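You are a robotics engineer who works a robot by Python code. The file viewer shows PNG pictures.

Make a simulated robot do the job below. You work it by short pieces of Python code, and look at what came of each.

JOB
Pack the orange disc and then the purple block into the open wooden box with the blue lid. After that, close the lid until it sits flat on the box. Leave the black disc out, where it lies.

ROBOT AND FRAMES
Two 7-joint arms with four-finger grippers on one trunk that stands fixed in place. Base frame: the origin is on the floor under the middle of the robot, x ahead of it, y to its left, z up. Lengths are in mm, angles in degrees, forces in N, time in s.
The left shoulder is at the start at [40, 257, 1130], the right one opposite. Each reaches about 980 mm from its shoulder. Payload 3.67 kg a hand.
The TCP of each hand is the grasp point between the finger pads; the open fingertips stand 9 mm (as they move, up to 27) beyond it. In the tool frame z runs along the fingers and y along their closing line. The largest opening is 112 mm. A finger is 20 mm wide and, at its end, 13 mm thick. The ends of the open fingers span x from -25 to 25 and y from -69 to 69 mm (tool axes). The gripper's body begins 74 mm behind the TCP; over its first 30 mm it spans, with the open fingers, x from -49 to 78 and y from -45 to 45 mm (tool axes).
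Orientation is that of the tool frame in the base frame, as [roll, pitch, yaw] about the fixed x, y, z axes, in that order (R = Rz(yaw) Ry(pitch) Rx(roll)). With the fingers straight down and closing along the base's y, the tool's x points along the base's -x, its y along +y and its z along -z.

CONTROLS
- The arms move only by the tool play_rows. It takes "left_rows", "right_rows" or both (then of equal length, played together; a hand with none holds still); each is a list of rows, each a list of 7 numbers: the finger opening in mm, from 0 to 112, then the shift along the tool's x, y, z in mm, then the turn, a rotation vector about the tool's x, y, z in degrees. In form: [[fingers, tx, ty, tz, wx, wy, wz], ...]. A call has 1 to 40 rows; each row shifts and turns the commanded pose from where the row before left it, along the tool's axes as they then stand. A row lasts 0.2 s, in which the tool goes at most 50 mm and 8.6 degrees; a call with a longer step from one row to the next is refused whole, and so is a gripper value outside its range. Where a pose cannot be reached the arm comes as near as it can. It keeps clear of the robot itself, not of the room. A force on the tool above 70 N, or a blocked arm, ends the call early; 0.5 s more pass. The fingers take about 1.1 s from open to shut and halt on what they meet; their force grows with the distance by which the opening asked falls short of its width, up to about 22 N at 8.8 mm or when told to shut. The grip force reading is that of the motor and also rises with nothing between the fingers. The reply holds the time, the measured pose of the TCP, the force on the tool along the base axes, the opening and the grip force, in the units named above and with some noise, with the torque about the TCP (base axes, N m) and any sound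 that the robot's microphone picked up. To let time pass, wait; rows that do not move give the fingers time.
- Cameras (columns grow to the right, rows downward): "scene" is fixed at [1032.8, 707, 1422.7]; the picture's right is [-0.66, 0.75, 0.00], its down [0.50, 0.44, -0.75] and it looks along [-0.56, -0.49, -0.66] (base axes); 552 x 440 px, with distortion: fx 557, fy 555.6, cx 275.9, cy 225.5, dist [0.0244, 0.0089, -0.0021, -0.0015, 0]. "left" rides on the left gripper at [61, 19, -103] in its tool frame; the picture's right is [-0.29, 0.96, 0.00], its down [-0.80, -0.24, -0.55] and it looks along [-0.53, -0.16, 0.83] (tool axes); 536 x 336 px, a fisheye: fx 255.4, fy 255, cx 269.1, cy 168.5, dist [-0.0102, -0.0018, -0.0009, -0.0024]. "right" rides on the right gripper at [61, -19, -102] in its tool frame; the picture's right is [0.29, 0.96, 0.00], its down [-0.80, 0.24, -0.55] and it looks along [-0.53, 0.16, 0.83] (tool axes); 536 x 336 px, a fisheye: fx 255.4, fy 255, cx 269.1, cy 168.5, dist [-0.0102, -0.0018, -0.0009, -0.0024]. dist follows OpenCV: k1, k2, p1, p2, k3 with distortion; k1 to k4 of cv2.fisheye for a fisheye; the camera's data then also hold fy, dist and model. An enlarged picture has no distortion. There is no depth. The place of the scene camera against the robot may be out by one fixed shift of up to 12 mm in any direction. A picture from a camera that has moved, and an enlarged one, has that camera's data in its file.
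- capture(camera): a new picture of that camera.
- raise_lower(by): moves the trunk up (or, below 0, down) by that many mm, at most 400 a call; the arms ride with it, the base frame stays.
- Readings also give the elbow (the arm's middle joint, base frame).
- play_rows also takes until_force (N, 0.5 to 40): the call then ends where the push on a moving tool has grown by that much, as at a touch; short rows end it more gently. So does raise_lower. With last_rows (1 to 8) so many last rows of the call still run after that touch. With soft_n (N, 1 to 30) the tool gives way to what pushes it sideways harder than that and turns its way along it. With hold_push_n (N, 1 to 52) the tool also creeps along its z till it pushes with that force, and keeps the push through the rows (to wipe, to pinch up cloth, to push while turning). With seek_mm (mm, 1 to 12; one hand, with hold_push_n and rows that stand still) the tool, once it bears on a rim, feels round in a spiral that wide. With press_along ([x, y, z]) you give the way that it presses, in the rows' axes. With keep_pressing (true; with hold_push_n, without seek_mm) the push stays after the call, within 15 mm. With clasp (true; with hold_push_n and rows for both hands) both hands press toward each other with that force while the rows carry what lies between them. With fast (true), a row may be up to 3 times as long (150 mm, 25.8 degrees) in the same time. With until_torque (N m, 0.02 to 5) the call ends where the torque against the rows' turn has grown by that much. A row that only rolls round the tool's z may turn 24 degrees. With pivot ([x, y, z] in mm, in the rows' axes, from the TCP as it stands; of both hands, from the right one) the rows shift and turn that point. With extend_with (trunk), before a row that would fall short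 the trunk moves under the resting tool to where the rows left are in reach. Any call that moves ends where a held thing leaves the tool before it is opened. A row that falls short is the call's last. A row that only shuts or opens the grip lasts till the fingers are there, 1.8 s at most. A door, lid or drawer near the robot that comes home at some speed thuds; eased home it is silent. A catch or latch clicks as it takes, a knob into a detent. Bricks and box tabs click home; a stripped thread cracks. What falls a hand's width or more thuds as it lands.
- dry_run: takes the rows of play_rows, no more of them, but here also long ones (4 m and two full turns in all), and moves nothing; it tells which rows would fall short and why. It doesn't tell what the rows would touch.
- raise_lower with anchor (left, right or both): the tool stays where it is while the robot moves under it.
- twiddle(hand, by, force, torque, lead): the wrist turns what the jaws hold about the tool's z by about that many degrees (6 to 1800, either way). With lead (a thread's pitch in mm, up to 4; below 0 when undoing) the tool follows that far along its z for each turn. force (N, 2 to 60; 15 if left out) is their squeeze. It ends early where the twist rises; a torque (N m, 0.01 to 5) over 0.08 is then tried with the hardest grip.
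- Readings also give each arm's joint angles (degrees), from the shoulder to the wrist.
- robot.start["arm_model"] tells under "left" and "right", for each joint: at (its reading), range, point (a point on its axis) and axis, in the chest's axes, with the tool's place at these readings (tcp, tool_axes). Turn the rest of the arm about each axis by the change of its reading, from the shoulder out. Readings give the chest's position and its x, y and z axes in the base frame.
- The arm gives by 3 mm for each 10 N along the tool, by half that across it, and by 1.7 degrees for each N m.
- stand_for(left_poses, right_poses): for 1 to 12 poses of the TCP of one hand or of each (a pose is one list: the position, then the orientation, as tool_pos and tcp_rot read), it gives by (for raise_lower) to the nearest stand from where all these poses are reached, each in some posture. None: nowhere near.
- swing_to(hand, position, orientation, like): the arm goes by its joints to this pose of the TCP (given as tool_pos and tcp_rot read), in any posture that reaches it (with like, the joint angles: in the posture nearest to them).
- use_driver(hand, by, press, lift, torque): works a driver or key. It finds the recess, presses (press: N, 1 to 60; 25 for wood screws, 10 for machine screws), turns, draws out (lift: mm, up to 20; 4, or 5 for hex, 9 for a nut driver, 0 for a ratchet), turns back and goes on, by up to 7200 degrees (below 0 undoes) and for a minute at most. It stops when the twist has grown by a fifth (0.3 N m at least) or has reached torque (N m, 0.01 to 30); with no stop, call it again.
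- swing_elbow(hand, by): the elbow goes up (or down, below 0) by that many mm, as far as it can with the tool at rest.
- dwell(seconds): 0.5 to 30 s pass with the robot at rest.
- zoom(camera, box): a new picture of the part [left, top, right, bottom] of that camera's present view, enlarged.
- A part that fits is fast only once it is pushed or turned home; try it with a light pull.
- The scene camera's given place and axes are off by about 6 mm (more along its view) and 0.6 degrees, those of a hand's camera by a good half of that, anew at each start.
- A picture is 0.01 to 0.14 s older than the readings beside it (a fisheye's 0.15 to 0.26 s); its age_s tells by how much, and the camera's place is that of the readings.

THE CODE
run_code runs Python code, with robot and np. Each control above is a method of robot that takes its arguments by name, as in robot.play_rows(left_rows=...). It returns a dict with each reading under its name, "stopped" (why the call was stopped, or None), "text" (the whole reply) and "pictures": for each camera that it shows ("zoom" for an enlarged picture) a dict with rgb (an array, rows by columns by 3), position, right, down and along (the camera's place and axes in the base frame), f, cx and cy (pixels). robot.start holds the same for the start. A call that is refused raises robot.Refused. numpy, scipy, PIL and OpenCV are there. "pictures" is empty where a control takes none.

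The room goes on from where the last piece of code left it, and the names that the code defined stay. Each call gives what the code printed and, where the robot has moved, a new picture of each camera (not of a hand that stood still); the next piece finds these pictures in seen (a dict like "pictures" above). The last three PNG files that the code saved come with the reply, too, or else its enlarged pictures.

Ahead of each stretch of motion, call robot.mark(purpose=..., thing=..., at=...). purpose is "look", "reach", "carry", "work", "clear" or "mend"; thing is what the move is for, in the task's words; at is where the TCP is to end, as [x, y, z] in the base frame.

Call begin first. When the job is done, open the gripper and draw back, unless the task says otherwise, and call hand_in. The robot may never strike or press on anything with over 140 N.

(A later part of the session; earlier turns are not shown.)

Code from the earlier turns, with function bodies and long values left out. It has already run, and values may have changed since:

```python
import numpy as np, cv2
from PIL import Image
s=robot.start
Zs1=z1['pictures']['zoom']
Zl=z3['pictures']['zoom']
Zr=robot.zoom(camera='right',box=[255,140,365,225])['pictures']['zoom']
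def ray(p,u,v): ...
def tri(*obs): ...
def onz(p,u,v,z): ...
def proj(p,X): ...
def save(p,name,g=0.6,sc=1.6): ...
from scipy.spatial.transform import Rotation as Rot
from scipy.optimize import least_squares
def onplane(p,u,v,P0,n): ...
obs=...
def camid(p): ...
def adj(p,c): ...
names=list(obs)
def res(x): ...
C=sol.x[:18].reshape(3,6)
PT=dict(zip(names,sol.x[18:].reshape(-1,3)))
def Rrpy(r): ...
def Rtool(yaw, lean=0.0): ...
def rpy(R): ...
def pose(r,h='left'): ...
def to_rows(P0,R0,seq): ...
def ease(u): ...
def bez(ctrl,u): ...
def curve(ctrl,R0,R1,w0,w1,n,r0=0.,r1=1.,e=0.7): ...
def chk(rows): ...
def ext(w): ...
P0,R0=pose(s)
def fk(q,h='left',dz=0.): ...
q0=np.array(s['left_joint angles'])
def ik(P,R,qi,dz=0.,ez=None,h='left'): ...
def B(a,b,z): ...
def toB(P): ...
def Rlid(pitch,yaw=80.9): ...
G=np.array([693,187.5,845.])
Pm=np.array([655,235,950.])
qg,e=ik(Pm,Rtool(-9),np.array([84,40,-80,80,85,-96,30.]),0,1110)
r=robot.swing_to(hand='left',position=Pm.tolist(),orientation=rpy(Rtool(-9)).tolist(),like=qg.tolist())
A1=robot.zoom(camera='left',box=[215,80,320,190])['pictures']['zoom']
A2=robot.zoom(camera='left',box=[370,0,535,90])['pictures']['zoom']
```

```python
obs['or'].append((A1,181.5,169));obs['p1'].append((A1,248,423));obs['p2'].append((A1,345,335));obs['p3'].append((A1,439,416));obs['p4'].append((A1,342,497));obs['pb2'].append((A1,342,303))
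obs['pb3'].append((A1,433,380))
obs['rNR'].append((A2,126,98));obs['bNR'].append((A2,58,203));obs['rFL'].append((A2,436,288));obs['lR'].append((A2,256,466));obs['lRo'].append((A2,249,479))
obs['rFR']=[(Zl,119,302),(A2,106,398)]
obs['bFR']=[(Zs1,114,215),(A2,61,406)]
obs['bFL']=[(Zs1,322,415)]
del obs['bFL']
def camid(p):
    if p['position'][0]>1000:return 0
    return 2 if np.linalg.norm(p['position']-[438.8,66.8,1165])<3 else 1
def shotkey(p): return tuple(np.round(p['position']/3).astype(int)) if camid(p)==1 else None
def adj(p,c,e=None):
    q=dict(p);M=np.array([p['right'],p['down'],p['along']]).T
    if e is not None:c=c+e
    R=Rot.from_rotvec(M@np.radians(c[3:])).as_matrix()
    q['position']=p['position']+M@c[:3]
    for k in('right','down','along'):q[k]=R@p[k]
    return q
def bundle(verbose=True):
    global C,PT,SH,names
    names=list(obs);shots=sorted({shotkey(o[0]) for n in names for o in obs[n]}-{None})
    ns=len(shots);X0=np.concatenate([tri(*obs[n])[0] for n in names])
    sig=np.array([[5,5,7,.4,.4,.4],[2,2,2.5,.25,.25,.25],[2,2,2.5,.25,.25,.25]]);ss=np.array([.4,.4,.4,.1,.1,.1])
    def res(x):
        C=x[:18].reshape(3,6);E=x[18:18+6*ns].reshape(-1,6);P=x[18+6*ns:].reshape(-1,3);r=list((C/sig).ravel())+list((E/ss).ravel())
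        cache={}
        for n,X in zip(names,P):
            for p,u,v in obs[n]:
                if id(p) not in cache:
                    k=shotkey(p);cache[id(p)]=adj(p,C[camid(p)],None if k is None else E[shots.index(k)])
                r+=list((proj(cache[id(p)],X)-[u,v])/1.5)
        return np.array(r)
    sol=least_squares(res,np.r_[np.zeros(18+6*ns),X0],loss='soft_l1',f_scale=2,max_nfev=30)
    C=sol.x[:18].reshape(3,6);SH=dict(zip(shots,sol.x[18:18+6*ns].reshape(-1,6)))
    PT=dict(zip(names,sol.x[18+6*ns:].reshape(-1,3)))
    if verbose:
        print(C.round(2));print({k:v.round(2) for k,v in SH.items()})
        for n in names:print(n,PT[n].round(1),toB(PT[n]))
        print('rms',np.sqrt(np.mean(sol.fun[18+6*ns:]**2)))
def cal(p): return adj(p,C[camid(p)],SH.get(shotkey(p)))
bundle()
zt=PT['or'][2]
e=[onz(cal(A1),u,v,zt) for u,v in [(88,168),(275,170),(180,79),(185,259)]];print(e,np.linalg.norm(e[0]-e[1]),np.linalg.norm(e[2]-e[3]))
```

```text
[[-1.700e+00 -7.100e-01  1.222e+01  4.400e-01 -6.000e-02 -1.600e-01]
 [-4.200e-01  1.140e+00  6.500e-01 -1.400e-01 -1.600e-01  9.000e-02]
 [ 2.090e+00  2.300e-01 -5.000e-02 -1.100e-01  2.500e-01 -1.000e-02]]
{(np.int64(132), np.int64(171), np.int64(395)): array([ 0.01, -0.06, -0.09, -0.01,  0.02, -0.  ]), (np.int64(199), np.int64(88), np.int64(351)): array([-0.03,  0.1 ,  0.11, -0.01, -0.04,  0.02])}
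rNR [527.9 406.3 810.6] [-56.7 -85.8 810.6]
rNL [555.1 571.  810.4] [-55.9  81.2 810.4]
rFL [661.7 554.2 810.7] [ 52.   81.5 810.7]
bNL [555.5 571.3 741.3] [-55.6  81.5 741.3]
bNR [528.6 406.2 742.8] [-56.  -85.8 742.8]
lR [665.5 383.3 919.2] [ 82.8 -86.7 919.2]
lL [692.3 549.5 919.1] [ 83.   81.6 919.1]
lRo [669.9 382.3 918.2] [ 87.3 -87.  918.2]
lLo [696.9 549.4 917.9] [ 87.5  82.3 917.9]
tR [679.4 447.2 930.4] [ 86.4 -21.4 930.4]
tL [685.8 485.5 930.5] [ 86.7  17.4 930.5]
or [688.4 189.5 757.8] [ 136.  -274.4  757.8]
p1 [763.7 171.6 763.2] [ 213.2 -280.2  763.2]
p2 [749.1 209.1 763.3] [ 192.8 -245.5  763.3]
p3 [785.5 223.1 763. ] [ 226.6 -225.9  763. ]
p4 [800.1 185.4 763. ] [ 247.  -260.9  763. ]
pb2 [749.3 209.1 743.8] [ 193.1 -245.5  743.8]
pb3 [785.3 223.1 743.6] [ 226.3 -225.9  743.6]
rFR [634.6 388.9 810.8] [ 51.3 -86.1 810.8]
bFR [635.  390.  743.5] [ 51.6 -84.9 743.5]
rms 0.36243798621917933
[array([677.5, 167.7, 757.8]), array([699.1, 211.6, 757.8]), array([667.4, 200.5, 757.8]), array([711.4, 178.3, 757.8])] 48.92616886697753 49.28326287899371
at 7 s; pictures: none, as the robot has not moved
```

```python
Sc1=robot.zoom(camera='scene',box=[140,90,270,240])['pictures']['zoom'];r1=r
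P,R=pose(r)
G=np.array([689.,189,822])
rows=to_rows(Pm,Rtool(-9),curve([Pm,[689,189,900],G],Rtool(-9),Rtool(-9),112,72,7));chk(rows)
robot.mark(purpose='reach',thing='orange disc',at=[689,189,770])
r=robot.play_rows(left_rows=rows);print(r['text']);r2=r
cmd=(G,Rtool(-9))
A3=robot.zoom(camera='left',box=[190,110,370,290])['pictures']['zoom']
Sc2=robot.zoom(camera='scene',box=[105,200,255,350])['pictures']['zoom']
save(Sc1,'sc1.png',0.6,2);save(Sc2,'sc2.png',0.6,2);save(A3,'a3.png',0.8,2)
```

```text
7 rows; max step 27.8 max turn 0.0
time_s: 8.4
left_tool_pos: [690.1, 188.4, 823.0]
left_tcp_rot: [-179.7, -0.1, 171.0]
left_wrist_force: [0.1, -0.1, -0.6]
left_torque: [-0.02, -0.01, 0.0]
left_gripper_width: 71.6
left_finger_force: 0.1
left_joint angles: [79.1, 31.5, -83.0, 70.4, 80.9, -87.8, 29.7]
left_elbow: [352.9, 415.6, 1069.7]
right_tool_pos: [500.6, 86.7, 1063.3]
right_tcp_rot: [-179.9, -0.1, 179.9]
right_wrist_force: [0.5, -0.6, 0.2]
right_torque: [0.01, 0.0, 0.01]
right_gripper_width: 111.9
right_finger_force: 0.1
right_joint angles: [86.8, 5.7, -63.5, 86.7, 84.6, -115.9, 78.9]
right_elbow: [390.9, -264.2, 1117.3]
left joints allow a turn about the tool's z of: [200.0, -140.0]
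trunk travel left (down, up): [-250.0, 264.0]
chest position: [6.0, 1.2, 1121.8]
chest axes: [[1.0, 0.0, -0.0057], [0.0, 1.0, -0.0012], [0.0057, 0.0012, 1.0]]
at 8 s; pictures: scene, left, sc1.png, sc2.png, a3.png
```

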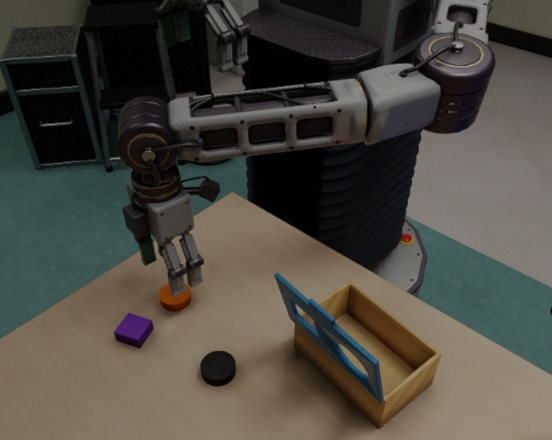

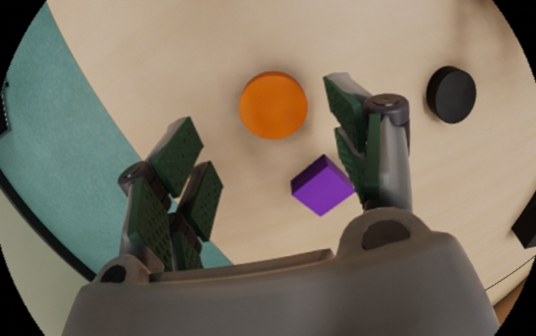

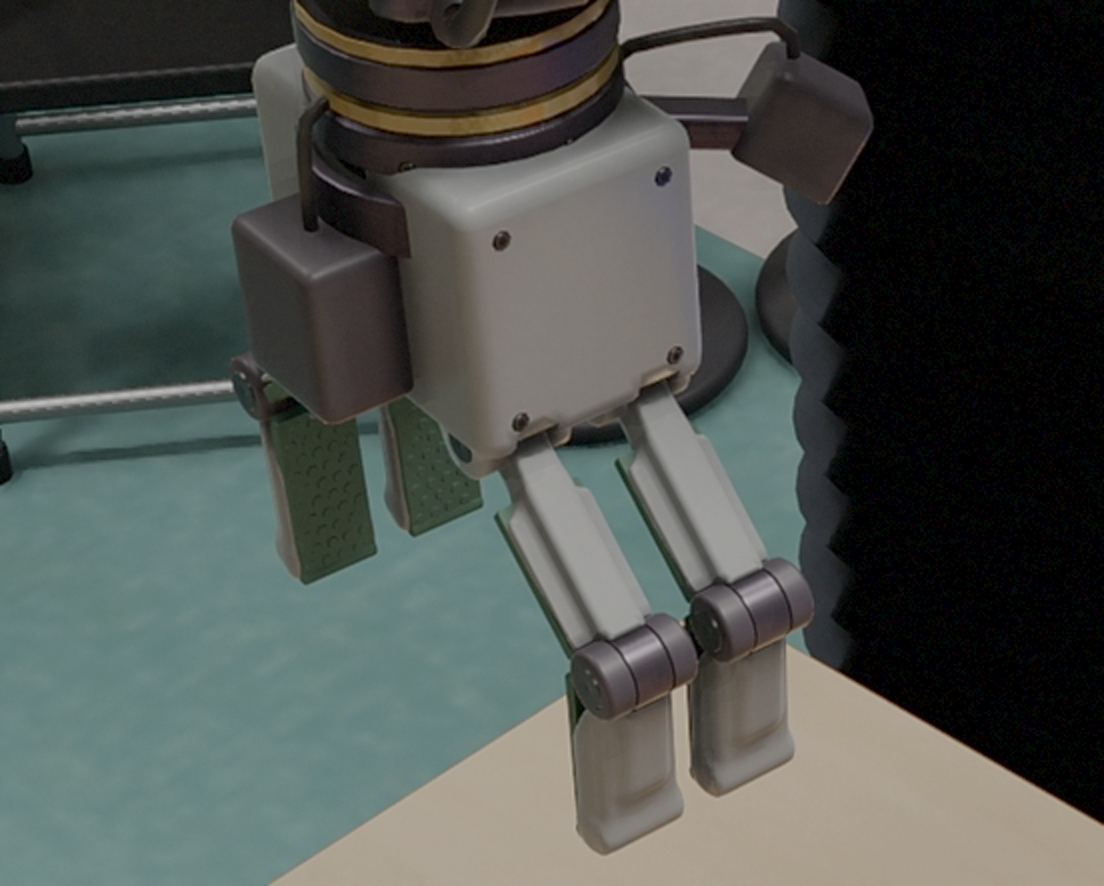

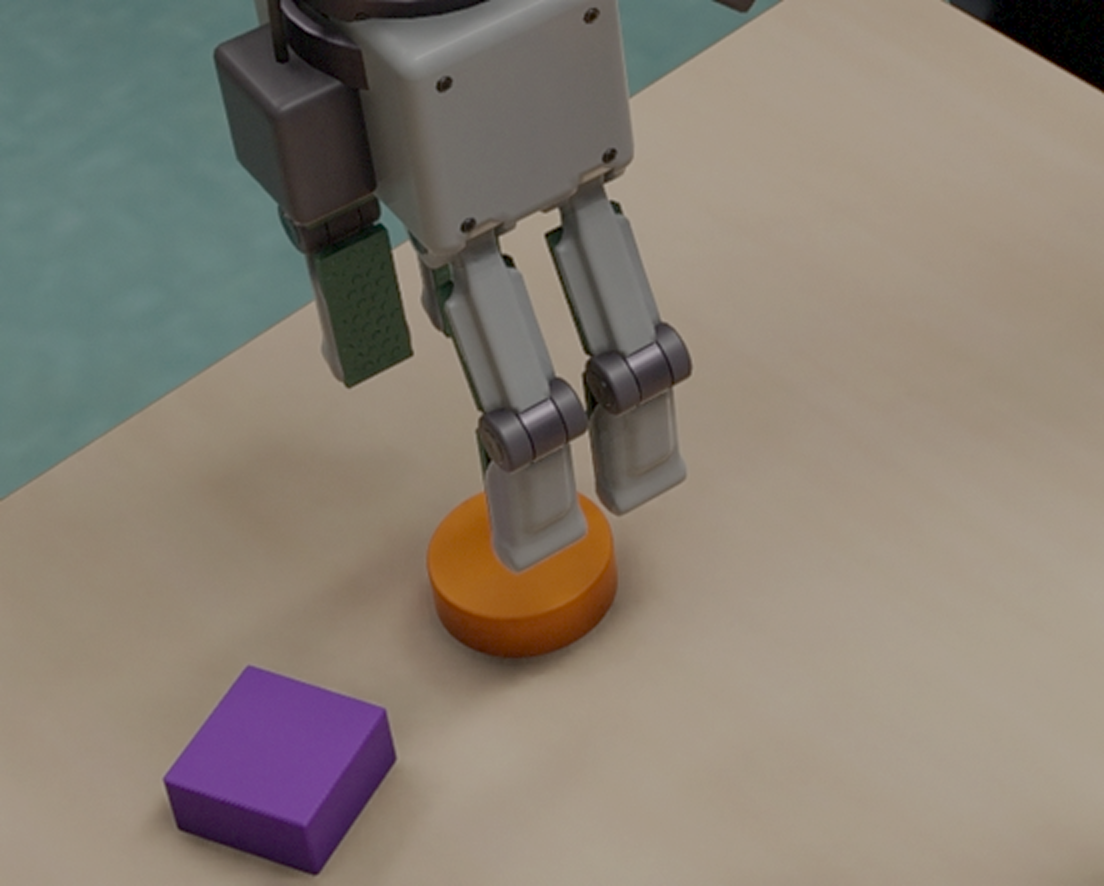

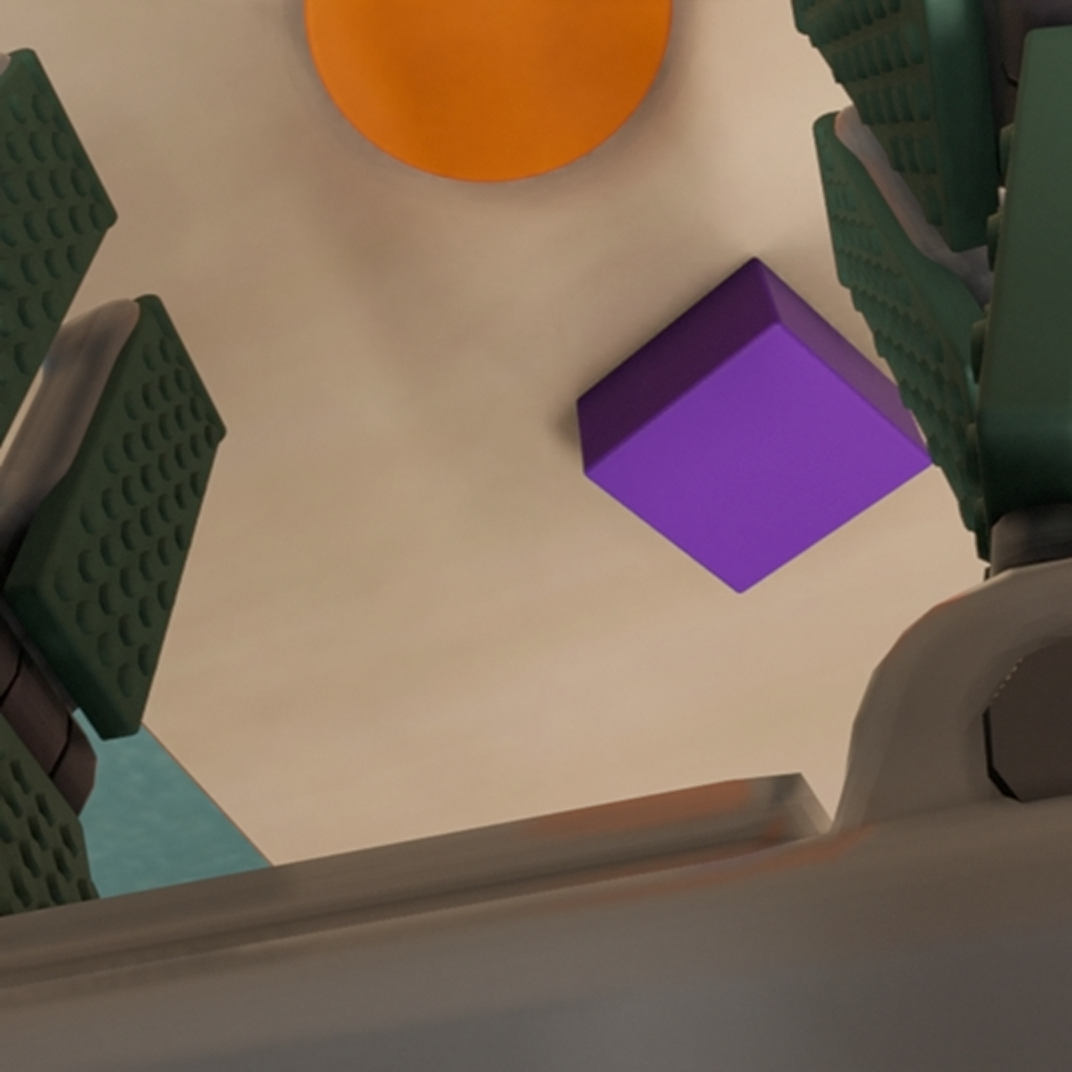

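```python
A4=robot.zoom(camera='left',box=[225,55,325,155])['pictures']['zoom']
for n,(u,v) in dict(p1=(586,472),p2=(778,322),p3=(934,462),p4=(740,593),pb2=(755,257)).items():obs[n].append((A3,u/2,v/2))
obs['pb1']=[(A3,577/2,403/2),(A1,249,389),(Zr,69,306)]
obs['f1']=[(Sc2,347/2,387/2),(A3,225/2,432/2)];obs['f2']=[(Sc2,413/2,355/2),(A3,157/2,295/2)]
PRI={}
def tw(r,v):P,R=pose(r);return P+R.apply(v)
fixed=[(Sc1,303/2,584/2,tw(r1,[-25,-56,9])),(Sc1,377/2,552/2,tw(r1,[-5,-56,9])),(Sc1,412/2,535/2,tw(r1,[5,-56,9])),(Sc1,482/2,505/2,tw(r1,[25,-56,9]))]
for p,u,v,X in fixed:print(proj(p,X).round(1),proj(cal(p),X).round(1),u,v)
bundle()
P,R=pose(r2)
for n in('f1','f2'):print(n,R.inv().apply(PT[n]-P).round(1))
print(ext(71.6))
# hand camera only
for n in ('p1','p2','p3','p4','pb2'):print(n,tri(*[o for o in obs[n] if camid(o[0])==1]))
```

```text
[147.8 290.1] [148.5 301.8] 151.5 292.0
[183.7 273.8] [185.  285.4] 188.5 276.0
[201.3 265.8] [202.9 277.3] 206.0 267.5
[235.9 250.1] [238.1 261.5] 241.0 252.5
[[-1.53 -0.7  12.06  0.41 -0.03 -0.44]
 [-0.63  1.47  0.64 -0.03  0.    0.16]
 [ 2.6   0.25  0.29 -0.06  0.38  0.07]]
{(np.int64(132), np.int64(171), np.int64(395)): array([ 0.04, -0.06, -0.15,  0.  ,  0.03, -0.01]), (np.int64(199), np.int64(88), np.int64(351)): array([ 0.2 , -0.27,  0.28,  0.11,  0.03,  0.01]), (np.int64(210), np.int64(73), np.int64(308)): array([-0.26,  0.42, -0.1 , -0.12, -0.07,  0.03])}
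rNR [527.4 407.6 811.1] [-57.4 -84.6 811.1]
rNL [554.5 572.1 811.6] [-56.7  82.1 811.6]
rFL [660.9 555.7 811.8] [ 51.   82.8 811.8]
bNL [554.8 572.6 742.8] [-56.5  82.7 742.8]
bNR [528.  407.8 743.4] [-56.9 -84.2 743.4]
lR [665.3 384.4 919.2] [ 82.4 -85.7 919.2]
lL [691.7 550.4 919.6] [ 82.2  82.5 919.6]
lRo [669.7 383.4 918.1] [ 86.9 -86.  918.1]
lLo [696.2 550.4 918.4] [ 86.7  83.1 918.4]
tR [679.  448.2 930.5] [ 85.8 -20.5 930.5]
tL [685.3 486.5 930.7] [ 86.   18.3 930.7]
or [688.2 191.1 757. ] [ 135.5 -272.9  757. ]
p1 [763.5 173.6 761.9] [ 212.7 -278.3  761.9]
p2 [748.9 210.8 762.3] [ 192.3 -243.8  762.3]
p3 [785.3 224.8 761.9] [ 226.1 -224.3  761.9]
p4 [799.9 187.1 761.6] [ 246.5 -259.1  761.6]
pb2 [749.1 210.8 742.9] [ 192.6 -243.8  742.9]
pb3 [785.  225.  742.7] [ 225.8 -224.1  742.7]
rFR [634.1 390.3 811. ] [ 50.6 -84.7 811. ]
bFR [634.4 391.7 743.8] [ 50.7 -83.3 743.8]
pb1 [764.1 173.2 742. ] [ 213.3 -278.6  742. ]
f1 [705.7 150.1 804.4] [ 159.4 -310.6  804.4]
f2 [686.6 153.3 804.4] [ 140.  -310.5  804.4]
rms 0.40309078264171444
f1 [-21.5 -35.3  18.7]
f2 [ -2.1 -35.2  18.8]
22.970591248794513
p1 (array([764.1, 174.3, 758.7]), [1.5, 1.5])
p2 (array([747.2, 212.2, 762.4]), [0.1, 0.9, 1.0])
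p3 (array([783.8, 226. , 761.6]), [0.1, 1.1, 1.2])
p4 (array([798.3, 188.7, 761.7]), [0.4, 1.3, 1.6])
pb2 (array([747.2, 212.3, 743.5]), [0.3, 0.8, 0.9])
at 8 s; pictures: 028_zoom.png
```

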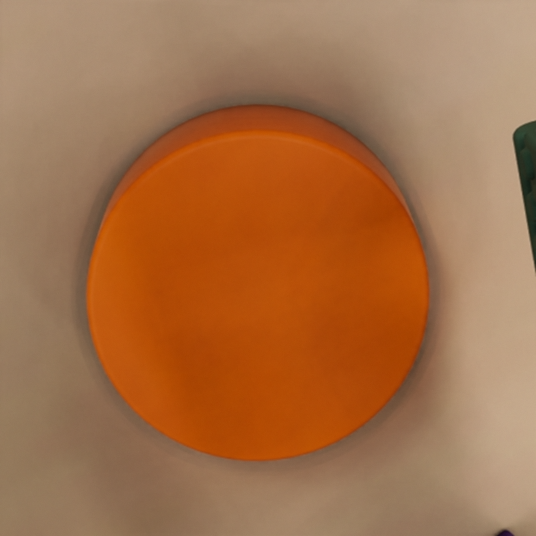

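```python
pts=np.array([onz(cal(A4),u,v,757.2) for u,v in [(87,300),(429,285),(252,131),(256,461),(135,185),(385,183),(135,412),(380,408)]])
o=least_squares(lambda x:np.hypot(pts[:,0]-x[0],pts[:,1]-x[1])-x[2],[688,190,25]);print(o.x,o.fun.round(1))
print('disc bottom edge',onz(cal(A4),255,104,742.7),np.hypot(*(onz(cal(A4),255,104,742.7)[:2]-o.x[:2])))
rim=np.array([PT[n] for n in('rNR','rNL','rFL','rFR')]);print(rim.mean(0))
v=(rim[1]-rim[0])+(rim[2]-rim[3]);print(np.degrees(np.arctan2(v[1],v[0]))-90,np.linalg.norm(v)/2,np.linalg.norm(rim[2]-rim[1]+rim[3]-rim[0])/2)
L0=cal(Zl);print([onz(L0,u,v,811.3) for u,v in [(91,148),(384,110),(382,265),(125,294)]])
print('floor',tri((cal(Zs1),245,129),(L0,113,146)),tri((L0,362,217),(cal(A2),301,315)))
```

```text
[690.30594533 191.42681362  24.03430081] [ 0.   0.1  0.1  0.1 -0.2  0.1  0.1 -0.2]
disc bottom edge [668.2 201.6 742.7] 24.334472259533946
[594.22585541 481.41415567 811.37923703]
-9.27373506858676 167.09874861025096 107.90009074830868
[array([533.5, 411.2, 811.3]), array([558.5, 567.1, 811.3]), array([654.3, 551. , 811.3]), array([629.2, 396. , 811.3])]
floor (array([549.3, 417.9, 771.6]), [4.2, 4.2]) (array([654. , 550.4, 750.9]), [0.0, 0.0])
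at 8 s; pictures: none, as the robot has not moved
```

```python
av=np.array([np.cos(np.radians(-9.2)),np.sin(np.radians(-9.2)),0]);bv=np.array([-av[1],av[0],0]);BC=np.array([594.2,481.4,0])
G=np.array([689.8,191.3,770.5])-[1.1,-.6,1.0]
seq=curve([cmd[0],[G[0],G[1],795],G],cmd[1],cmd[1],72,64,5)+[(G,cmd[1],36)]
rows=to_rows(*cmd,seq);chk(rows)
robot.mark(purpose='reach',thing='orange disc',at=[689.8,191.3,770.5])
r=robot.play_rows(left_rows=rows);print(r['text']);r3=r
cmd=(G,cmd[1])
Sc3=robot.zoom(camera='scene',box=[125,245,225,335])['pictures']['zoom'];save(Sc3,'sc3.png',0.6,1.5)
```

```text
6 rows; max step 14.1 max turn 0.0
time_s: 10.2
left_tool_pos: [687.9, 192.5, 768.5]
left_tcp_rot: [-179.8, -0.1, 171.0]
left_wrist_force: [0.5, 0.4, 0.3]
left_torque: [-0.02, 0.0, 0.01]
left_gripper_width: 49.3
left_finger_force: 21.7
left_joint angles: [74.4, 30.3, -83.7, 67.7, 78.2, -83.1, 28.4]
left_elbow: [348.9, 408.7, 1049.4]
right_tool_pos: [500.5, 86.7, 1063.3]
right_tcp_rot: [-179.9, -0.1, 179.9]
right_wrist_force: [0.1, 0.2, -0.1]
right_torque: [0.0, 0.03, 0.04]
right_gripper_width: 111.9
right_finger_force: 0.0
right_joint angles: [86.2, 6.0, -63.9, 87.1, 84.2, -115.4, 78.9]
right_elbow: [394.0, -265.7, 1119.5]
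left joints allow a turn about the tool's z of: [200.0, -140.0]
trunk travel left (down, up): [-250.0, 264.0]
chest position: [7.2, 1.2, 1129.1]
chest axes: [[1.0, 0.0, -0.0055], [0.0, 1.0, -0.0011], [0.0055, 0.0011, 1.0]]
at 10 s; pictures: scene, left, sc3.png
```

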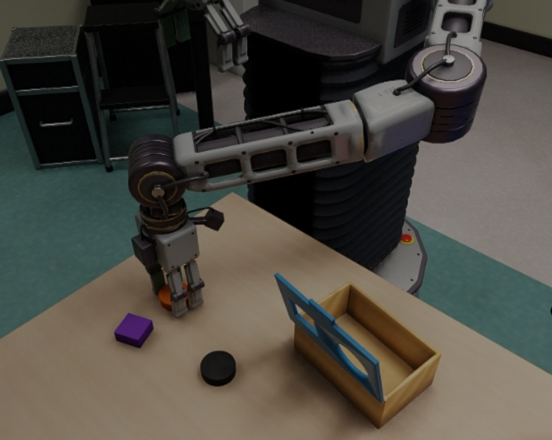

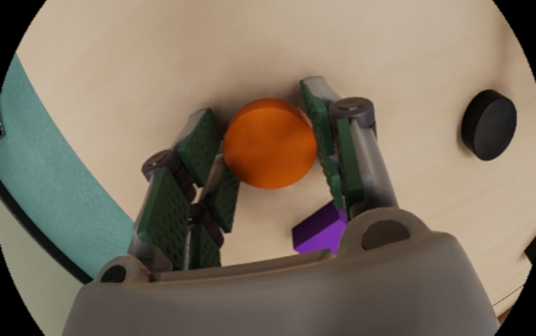

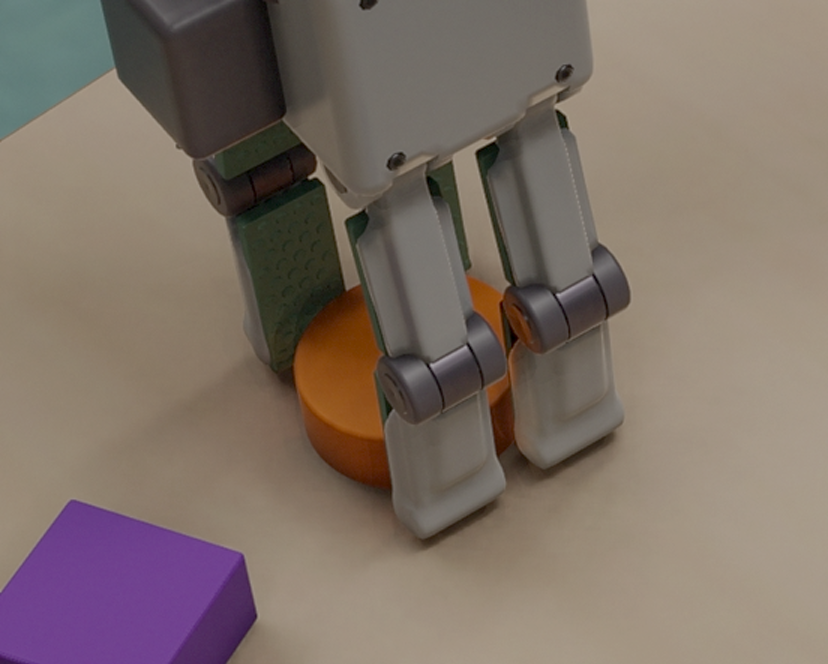

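```python
A5=robot.zoom(camera='left',box=[212,85,328,201])['pictures']['zoom']
A6=robot.zoom(camera='left',box=[445,80,535,170])['pictures']['zoom']
from scipy.ndimage import map_coordinates, gaussian_filter
def edgepts(p,cu,cv,r0,r1,angs,feat):
    im=p['rgb'].astype(float);F=gaussian_filter(feat(im),0.8);out=[]
    for a in np.radians(angs):
        t=np.arange(r0,r1,.25);u=cu+t*np.cos(a);v=cv+t*np.sin(a)
        f=map_coordinates(F,[v,u],order=1,mode='nearest');g=-np.gradient(f);i=int(np.argmax(g))
        a0=max(i-28,0);a1=min(i+28,len(t)-1);mid=(f[a0]+f[a1])/2
        js=[j for j in range(a0,a1) if f[j]>=mid>f[j+1]]
        if not js:continue
        j=min(js,key=lambda j:abs(j-i));tt=t[j]+.25*(f[j]-mid)/(f[j]-f[j+1])
        out.append((cu+tt*np.cos(a),cv+tt*np.sin(a)))
    return out
blue=lambda im:-im[...,2]
views={'A1':(A1,edgepts(A1,181.5,169,75,110,range(-5,186,5),blue)),'A4':(A4,edgepts(A4,257,295,150,190,range(-5,186,5),blue)),'Zr':(Zr,edgepts(Zr,162.5,204,35,70,range(0,181,5),blue))}
for z in (745,750,755,760):
    out=[]
    for k,(p,E) in views.items():
        pts=np.array([onplane(p,u,v,[0,0,z],[0,0,1]) for u,v in E])
        o=least_squares(lambda x:np.hypot(pts[:,0]-x[0],pts[:,1]-x[1])-x[2],[688,190,25],loss='soft_l1',f_scale=.2);out.append((k,o.x.round(2),np.abs(o.fun).mean().round(2)))
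    print(z,out)
for z in (750,755,760,765):
    for k,p in (('A1',A1),('A3',A3),('Zr',Zr)):
        c=np.array([[onplane(q,u,v,[0,0,z],[0,0,1]) for q,u,v in obs[n] if q is p][0] for n in('p1','p2','p3','p4')])
        print(z,k,c.mean(0).round(1),np.linalg.norm(c-np.roll(c,1,0),axis=1).round(1),end=' | ')
    print()
```

```text
745 [('A1', array([691.52, 188.32,  25.79]), np.float64(0.02)), ('A4', array([692.32, 191.56,  25.78]), np.float64(0.01)), ('Zr', array([696.88, 188.37,  25.59]), np.float64(0.13))]
750 [('A1', array([689.97, 189.55,  25.37]), np.float64(0.02)), ('A4', array([690.62, 192.3 ,  25.07]), np.float64(0.01)), ('Zr', array([693.81, 186.93,  25.29]), np.float64(0.13))]
755 [('A1', array([688.42, 190.78,  24.95]), np.float64(0.02)), ('A4', array([688.93, 193.04,  24.35]), np.float64(0.01)), ('Zr', array([690.74, 185.48,  24.98]), np.float64(0.12))]
760 [('A1', array([686.87, 192.02,  24.53]), np.float64(0.02)), ('A4', array([687.24, 193.77,  23.63]), np.float64(0.01)), ('Zr', array([687.66, 184.03,  24.68]), np.float64(0.12))]
750 A1 [781.2 197.  750. ] [40.8 42.  40.7 42. ] | 750 A3 [781.7 200.3 750. ] [40.7 41.7 41.  42.2] | 750 Zr [785.1 196.6 750. ] [39.4 41.5 39.8 41.8] | 
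755 A1 [778.1 198.1 755. ] [40.2 41.3 40.  41.3] | 755 A3 [777.4 200.8 755. ] [39.5 40.6 39.8 41. ] | 755 Zr [780.9 195.  755. ] [39.  41.  39.4 41.2] | 
760 A1 [775.  199.2 760. ] [39.5 40.6 39.3 40.6] | 760 A3 [773.1 201.3 760. ] [38.4 39.4 38.7 39.8] | 760 Zr [776.7 193.4 760. ] [38.5 40.5 38.9 40.7] | 
765 A1 [772.  200.3 765. ] [38.8 39.9 38.7 39.9] | 765 A3 [768.8 201.8 765. ] [37.2 38.2 37.5 38.6] | 765 Zr [772.6 191.9 765. ] [38.  40.  38.4 40.2] |
at 10 s; pictures: 032_zoom.png, 033_zoom.png
```

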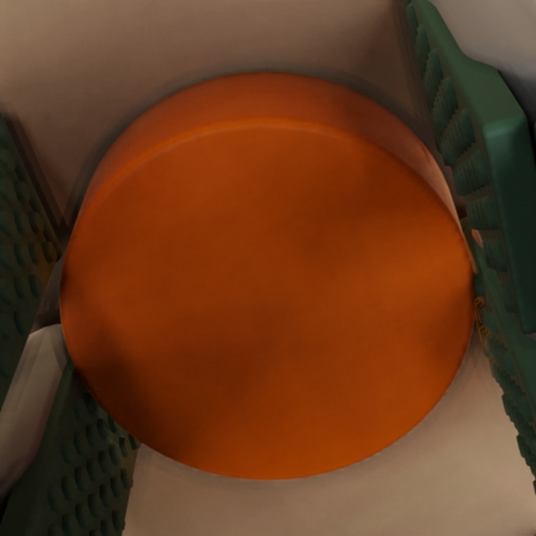

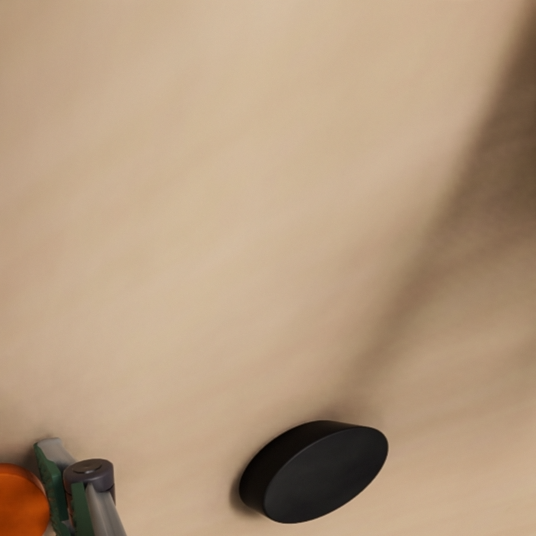

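```python
sat=lambda im:(im[...,0]-im[...,2])/(im[...,0]+im[...,2]+1)
views['A5']=(A5,edgepts(A5,267,300,165,215,list(range(12,50,4))+list(range(50,126,4)),blue)+[(60.5,295),(61,280),(473,285),(472,310)])
for z in (745,750,755,760):
    out=[]
    for k,(p,E) in views.items():
        pts=np.array([onplane(p,u,v,[0,0,z],[0,0,1]) for u,v in E])
        o=least_squares(lambda x:np.hypot(pts[:,0]-x[0],pts[:,1]-x[1])-x[2],[688,190,25],loss='soft_l1',f_scale=.2);out.append((k,o.x.round(2),float(np.abs(o.fun).mean().round(2))))
    print(z,out)
print(A1['position'],A4['position'],A5['position'])
for p,rr in ((s['pictures']['left'],s),(A1,r1),(A4,r2),(A5,r3)):
    P,R=pose(rr);print(R.inv().apply(p['position']-P).round(1),R.inv().apply(p['along']).round(4),R.inv().apply(p['right']).round(4))
im=A1['rgb'].copy()
for u,v in views['A1'][1]:im[int(round(v)),int(round(u))]=[0,255,0]
Image.fromarray(cv2.resize(im[50:280,70:300],None,fx=4,fy=4,interpolation=cv2.INTER_NEAREST)).save('e1.png')
print(A1['rgb'][169,78:98],A4['rgb'][295,78:98])
```

```text
745 [('A1', array([691.52, 188.32,  25.79]), 0.02), ('A4', array([692.32, 191.56,  25.78]), 0.01), ('Zr', array([696.88, 188.37,  25.59]), 0.13), ('A5', array([695.01, 189.53,  26.72]), 0.03)]
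750 [('A1', array([689.97, 189.55,  25.37]), 0.02), ('A4', array([690.62, 192.3 ,  25.07]), 0.01), ('Zr', array([693.81, 186.93,  25.29]), 0.13), ('A5', array([692.4 , 190.79,  25.66]), 0.03)]
755 [('A1', array([688.42, 190.78,  24.95]), 0.02), ('A4', array([688.93, 193.04,  24.35]), 0.01), ('Zr', array([690.74, 185.48,  24.98]), 0.12), ('A5', array([689.8 , 192.05,  24.6 ]), 0.03)]
760 [('A1', array([686.87, 192.02,  24.53]), 0.02), ('A4', array([687.24, 193.77,  23.63]), 0.01), ('Zr', array([687.66, 184.03,  24.68]), 0.12), ('A5', array([687.19, 193.32,  23.53]), 0.03)]
[ 596.   264.2 1052.6] [631.5 218.  924.7] [629.5 221.3 870.7]
[  63.7   17.7 -103.7] [-0.5325 -0.1622  0.8308] [-2.904e-01  9.569e-01  7.000e-04]
[  64.    19.7 -102. ] [-0.5315 -0.1593  0.8319] [-2.862e-01  9.581e-01  8.000e-04]
[  62.7   19.5 -101.7] [-0.5313 -0.1575  0.8325] [-0.2856  0.9584 -0.001 ]
[  62.4   19.  -102.2] [-0.5317 -0.161   0.8315] [-0.288   0.9577  0.0012]
[[135 108  84]
 [133 106  84]
 [131 104  82]
 [128 102  80]
 [126 100  78]
 [124  99  77]
 [123  97  75]
 [126  95  72]
 [136  90  59]
 [158  89  43]
 [180  90  26]
 [195  96  20]
 [199 100  20]
 [199 100  19]
 [199  99  18]
 [199  97  16]
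 [200  98  16]
 [199  98  16]
 [200  98  17]
 [200  99  18]] [[118  93  72]
 [117  92  71]
 [115  91  70]
 [114  90  70]
 [115  90  70]
 [115  90  70]
 [118  88  66]
 [132  88  60]
 [155  88  46]
 [174  85  26]
 [189  88  14]
 [197  92  12]
 [200  95  16]
 [200  96  21]
 [196  94  20]
 [195  94  19]
 [193  91  15]
 [193  91  15]
 [195  92  17]
 [193  90  15]]
at 10 s; pictures: e1.png
```

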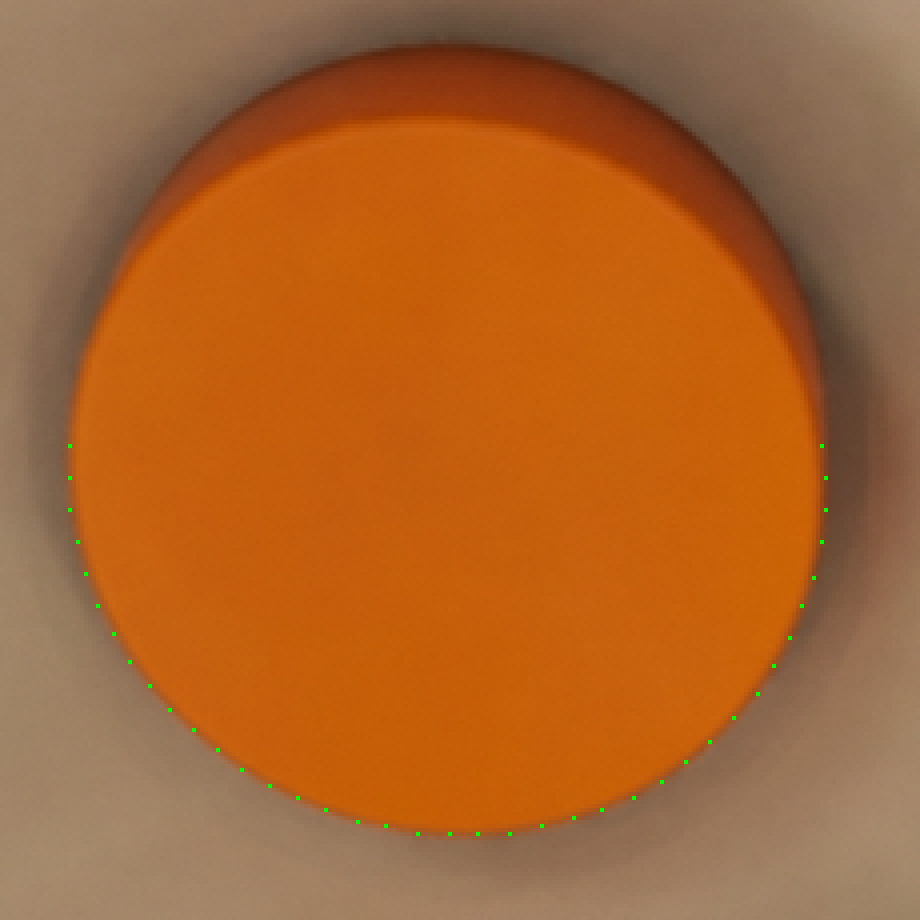

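```python
BC=np.array([595.8,481.7,0])
H=B(-5,-22,858)
Pc=cmd[0]
seq=curve([Pc,Pc+[0,0,110],B(5,-230,890),B(-5,-110,880),H],cmd[1],Rtool(-9.2),36,36,13)
print([toB(p).tolist() for p,_,_ in seq])
rows=to_rows(*cmd,seq);chk(rows)
d=robot.dry_run(left_rows=rows);print(d['text'])
```

```text
[[137.3, -271.0, 782.2], [133.1, -269.4, 802.2], [121.6, -264.4, 825.8], [101.8, -253.4, 847.7], [76.6, -235.0, 863.9], [51.2, -209.6, 873.5], [29.5, -178.8, 877.4], [13.5, -145.2, 877.2], [3.4, -111.6, 874.2], [-2.0, -80.7, 869.9], [-4.2, -54.5, 865.2], [-4.9, -34.4, 861.0], [-5.0, -22.0, 858.0]]
13 rows; max step 37.9 max turn 0.0
every row is in reach
at 10 s; pictures: scene
```

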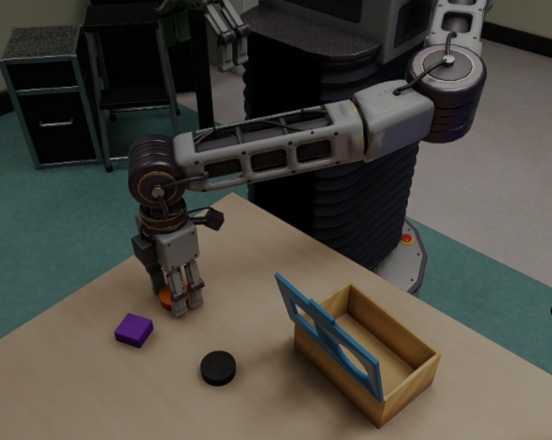

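```python
robot.mark(purpose='carry',thing='orange disc',at=B(-5,-22,774).round(1).tolist())
r=robot.play_rows(left_rows=rows);print(r['text']);r4=r
cmd=(H,Rtool(-9.2))
B1=robot.capture(camera='left')['pictures']['left']
Image.fromarray(cv2.resize(B1['rgb'],None,fx=2.5,fy=2.5,interpolation=cv2.INTER_CUBIC)).save('b1.png')
for n in('rNR','rNL','rFL','rFR','lR','lL','tR','tL'):print(n,proj(B1,PT[n]).round())
```

```text
time_s: 13.4
left_tool_pos: [587.7, 462.2, 857.5]
left_tcp_rot: [-179.8, -0.1, 171.0]
left_wrist_force: [1.1, -0.8, -0.3]
left_torque: [-0.01, 0.03, -0.02]
left_gripper_width: 49.3
left_finger_force: 21.8
left_joint angles: [75.8, 68.0, -78.6, 89.2, 84.8, -88.0, 11.9]
left_elbow: [198.9, 568.7, 1098.2]
right_tool_pos: [500.4, 86.7, 1063.3]
right_tcp_rot: [-179.9, -0.1, 179.9]
right_wrist_force: [0.7, -0.6, -0.6]
right_torque: [0.04, -0.01, 0.03]
right_gripper_width: 111.9
right_finger_force: 0.1
right_joint angles: [85.9, 6.3, -64.0, 87.4, 84.1, -115.2, 78.8]
right_elbow: [389.5, -269.3, 1123.3]
left joints allow a turn about the tool's z of: [180.0, -160.0]
trunk travel left (down, up): [-250.0, 264.0]
chest position: [5.0, 3.0, 1130.7]
chest axes: [[1.0, 0.0, -0.0048], [0.0, 1.0, -0.0022], [0.0048, 0.0022, 1.0]]
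rNR [151.  85.]
rNL [410.  16.]
rFL [419. 161.]
rFR [214. 209.]
lR [211. 355.]
lL [476. 300.]
tR [317. 368.]
tL [384. 354.]
at 13 s; pictures: scene, left, b1.png
```

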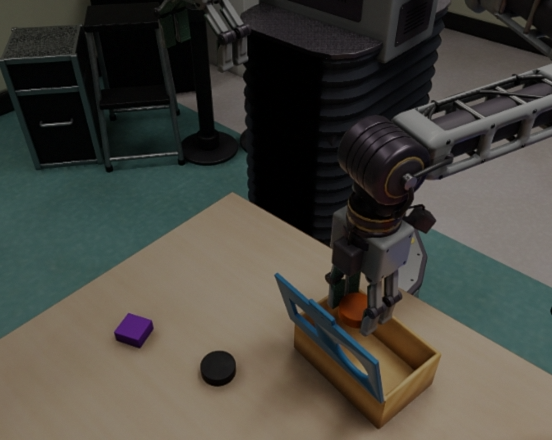

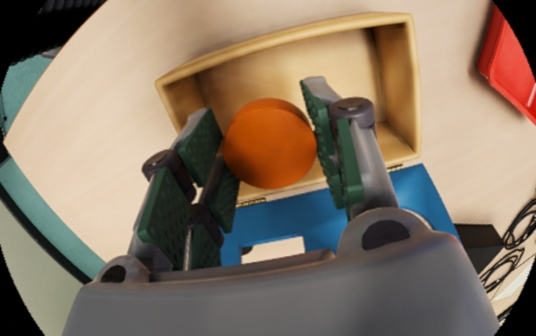

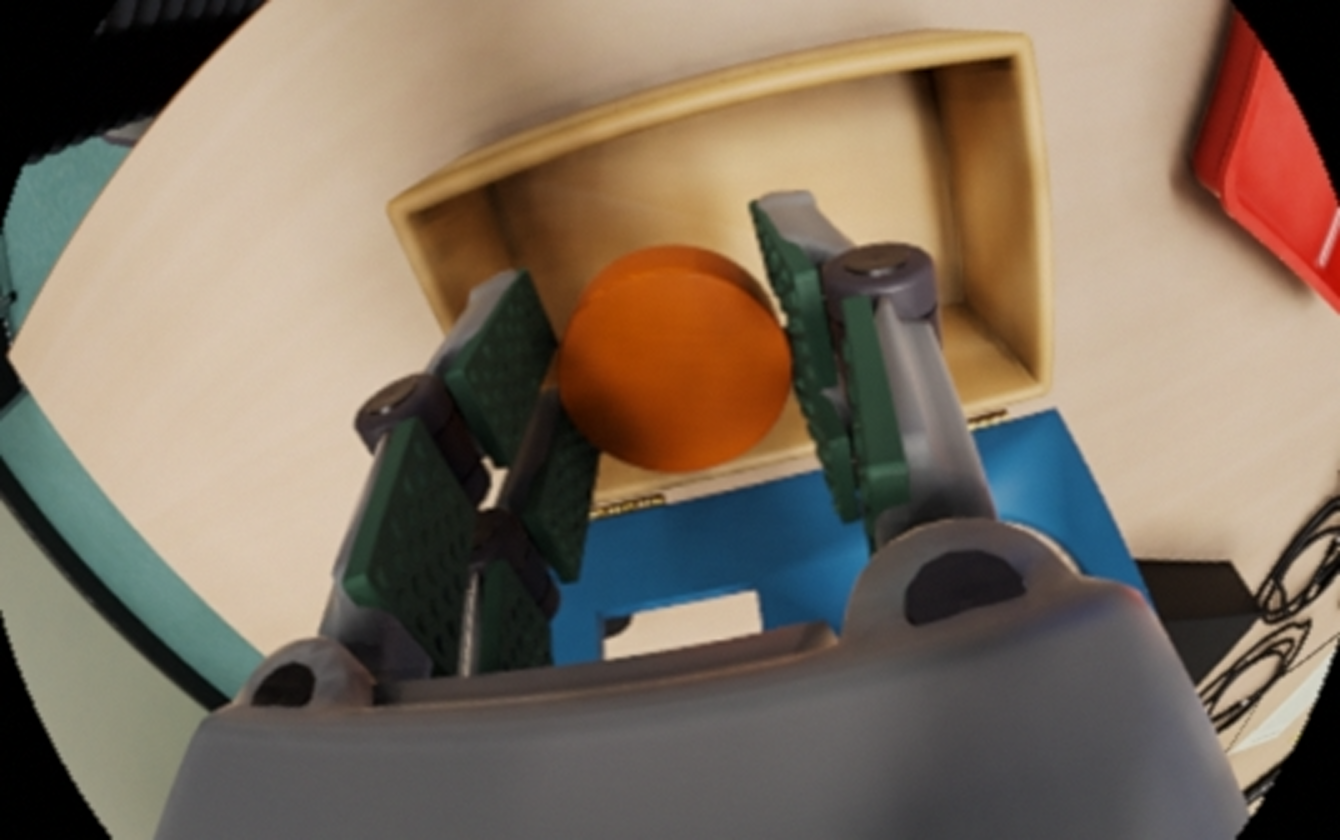

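```python
B2=robot.zoom(camera='left',box=[365,125,445,195])['pictures']['zoom']
B3=robot.zoom(camera='left',box=[365,0,435,60])['pictures']['zoom']
B4=robot.zoom(camera='left',box=[135,50,205,115])['pictures']['zoom']
```

```text
at 13 s; pictures: 039_zoom.png, 040_zoom.png, 041_zoom.png
```

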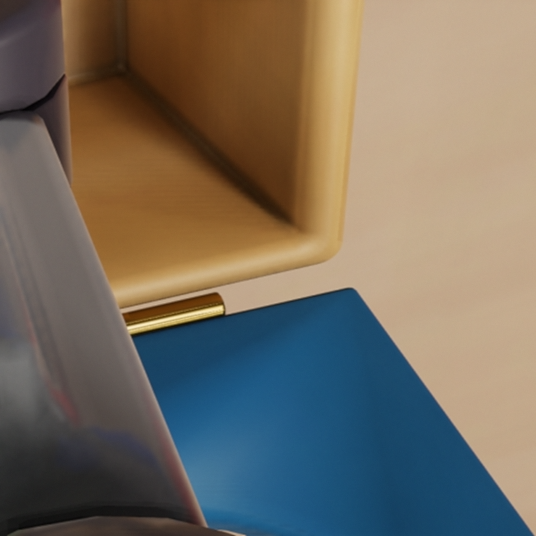

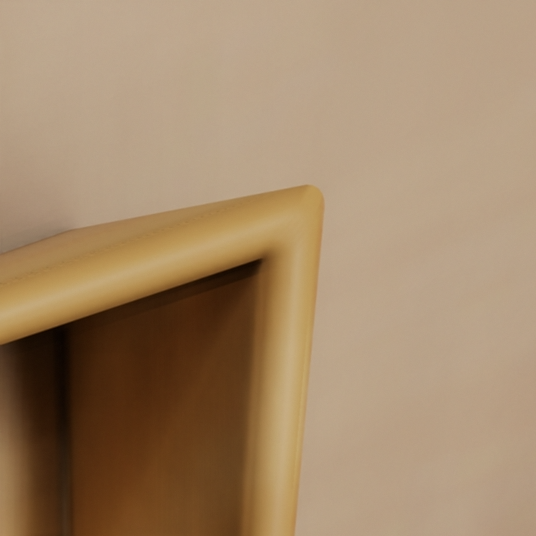

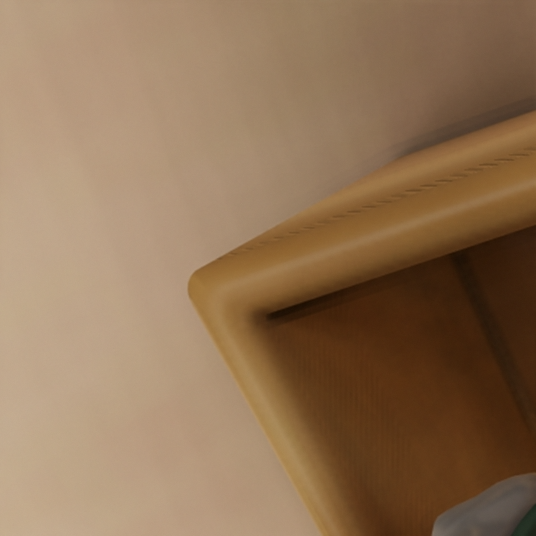

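```python
obs['rFL'].append((B2,334,255));obs['rNL'].append((B3,317,190));obs['rNR'].append((B4,192,283));obs['bNR'].append((B4,403,153));obs['bNL'].append((B3,70,230))
obs['flFL']=[(B2,123,70),(Zl,362,217),(A2,301,315)]
obs['hL']=[(B2,224,304),(Zl,363,281),(A2,402,301)];obs['hR']=[(Zl,146,304),(A2,136,392)]
obs['lbL']=[(B2,354,288),(Zl,393,280),(A2,441,291)];obs['lbR']=[(Zl,118,311),(A2,108,405)]
def bundle(verbose=True,extra=None):
    global C,PT,SH,names
    names=list(obs);shots=sorted({shotkey(o[0]) for n in names for o in obs[n]}-{None})
    ns=len(shots);X0=np.concatenate([PT[n] if n in PT else tri(*obs[n])[0] for n in names])
    sig=np.array([[5,5,7,.4,.4,.4],[2,2,2.5,.25,.25,.25],[2,2,2.5,.25,.25,.25]]);ss=np.array([.9,.9,.9,.15,.15,.15])
    def res(x):
        C=x[:18].reshape(3,6);E=x[18:18+6*ns].reshape(-1,6);P=x[18+6*ns:].reshape(-1,3);r=list((C/sig).ravel())+list((E/ss).ravel())
        cache={}
        for n,X in zip(names,P):
            for p,u,v in obs[n]:
                if id(p) not in cache:
                    k=shotkey(p);cache[id(p)]=adj(p,C[camid(p)],None if k is None else E[shots.index(k)])
                sg=np.hypot(1.0,0.35*p['f']/np.linalg.norm(X-p['position']))
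                r+=list((proj(cache[id(p)],X)-[u,v])/sg)
        if extra:r+=extra(dict(zip(names,P)))
        return np.array(r)
    sol=least_squares(res,np.r_[C.ravel(),np.zeros(6*ns),X0],loss='soft_l1',f_scale=2,max_nfev=25)
    C=sol.x[:18].reshape(3,6);SH=dict(zip(shots,sol.x[18:18+6*ns].reshape(-1,6)))
    PT=dict(zip(names,sol.x[18+6*ns:].reshape(-1,3)))
    if verbose:
        np.set_printoptions(suppress=True,linewidth=150)
        print(C.round(2));print([v.round(2) for k,v in SH.items()])
        for n in names:print(n,PT[n].round(1),toB(PT[n]))
        print('rms',np.sqrt(np.mean(sol.fun[18+6*ns:]**2)))
def extra(P):
    r=[(P[n][2]-P['rNR'][2])/.7 for n in('rNL','rFL','rFR')]+[(P[n][2]-P['pb2'][2])/1. for n in('bNL','bNR','bFR','pb1','pb3')]
    return r
bundle(extra=extra)
```

```text
[[-1.49  0.83  9.03  0.42 -0.06 -0.44]
 [-0.42  1.28  0.22 -0.1  -0.02  0.19]
 [ 1.74  0.25  0.07 -0.03  0.36  0.09]]
[array([ 0.44, -0.42, -0.5 ,  0.05,  0.1 , -0.03]), array([-0.43,  0.39, -0.69, -0.11, -0.  , -0.02]), array([ 0.52, -0.18,  1.54,  0.12, -0.01,  0.05]), array([-0.63,  0.48, -0.02, -0.1 , -0.1 ,  0.06])]
rNR [528.3 408.1 809.7] [-54.8 -83.4 809.7]
rNL [555.1 573.5 809.8] [-54.8  84.1 809.8]
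rFL [661.9 556.6 809.8] [ 53.3  84.5 809.8]
bNL [554.6 573.4 739.8] [-55.4  83.9 739.8]
bNR [528.1 409.3 739.8] [-55.2 -82.3 739.8]
lR [666.3 384.8 918. ] [ 85.1 -84.4 918. ]
lL [692.9 551.7 918.5] [ 84.7  84.6 918.5]
lRo [670.8 383.8 917. ] [ 89.7 -84.7 917. ]
lLo [697.5 551.7 917.3] [ 89.2  85.3 917.3]
tR [680.2 448.9 929.3] [ 88.5 -18.9 929.3]
tL [686.5 487.4 929.6] [ 88.7  20.1 929.6]
or [689.4 190.6 755. ] [ 138.9 -272.4  755. ]
p1 [765.  172.8 759.9] [ 216.4 -277.8  759.9]
p2 [750.3 210.4 760.3] [ 195.9 -243.1  760.3]
p3 [786.9 224.5 760. ] [ 229.8 -223.4  760. ]
p4 [801.7 186.5 759.7] [ 250.4 -258.5  759.7]
pb2 [750.7 210.4 740.5] [ 196.3 -243.1  740.5]
pb3 [786.7 224.6 740.5] [ 229.5 -223.3  740.5]
rFR [635.1 390.8 809.5] [ 53.3 -83.5 809.5]
bFR [635.3 392.1 741.2] [ 53.3 -82.1 741.2]
pb1 [765.3 172.6 740.3] [ 216.7 -278.1  740.3]
f1 [706.8 148.6 802.2] [ 162.8 -311.   802.2]
f2 [687.5 151.8 801.9] [ 143.2 -311.   801.9]
flFL [655.6 551.8 748.5] [ 47.8  78.8 748.5]
hL [661.  539.6 812.8] [ 55.1  67.5 812.8]
hR [640.  407.  811.3] [ 55.5 -66.6 811.3]
lbL [665.5 556.7 813.4] [ 56.8  85.2 813.4]
lbR [638.7 389.3 813.6] [ 57.1 -84.3 813.6]
rms 0.5410737225857003
at 13 s; pictures: none, as the robot has not moved
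```

```python
BC=np.array([595.1,482.2,0])
G=np.array([H[0],H[1],783.])
rows=to_rows(*cmd,curve([H,G],cmd[1],cmd[1],36,36,5));chk(rows)
robot.mark(purpose='carry',thing='orange disc',at=[H[0],H[1],774.5])
r=robot.play_rows(left_rows=rows);print(r['left_tool_pos'],r['left_wrist_force'],r['stopped'])
if r['stopped'] is None and abs(r['left_wrist_force'][2])<3:
    r=robot.play_rows(left_rows=[[36,0,0,2.5,0,0,0]]*6,until_force=2.5);print(r['text'])
```

```text
5 rows; max step 20.0 max turn 0.0
[587.1, 460.4, 783.5] [-0.2, 0.4, -0.1] None
time_s: 16.3
left_tool_pos: [587.1, 460.3, 774.3]
left_tcp_rot: [179.9, 0.1, 170.6]
left_wrist_force: [0.6, -0.5, 0.5]
left_torque: [-0.02, 0.02, 0.0]
left_gripper_width: 49.3
left_finger_force: 21.8
left_joint angles: [68.8, 66.0, -80.2, 86.3, 81.9, -79.6, 10.9]
left_elbow: [199.3, 566.7, 1076.8]
right_tool_pos: [500.5, 86.8, 1063.2]
right_tcp_rot: [-179.9, -0.1, 179.9]
right_wrist_force: [0.4, 0.1, 0.1]
right_torque: [0.0, -0.01, -0.03]
right_gripper_width: 111.9
right_finger_force: 0.1
right_joint angles: [85.9, 6.2, -64.0, 87.3, 84.1, -115.2, 78.7]
right_elbow: [389.5, -269.3, 1123.3]
left joints allow a turn about the tool's z of: [180.0, -160.0]
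trunk travel left (down, up): [-253.0, 261.0]
chest position: [5.0, 3.0, 1130.7]
chest axes: [[1.0, 0.0, -0.0048], [0.0, 1.0, -0.0022], [0.0048, 0.0022, 1.0]]
stopped in row 5 (left hand): the force on the tool changed by as much as was asked; the commanded pose now lies on the row's line, as far along as the tool got
at 16 s; pictures: scene, left
```

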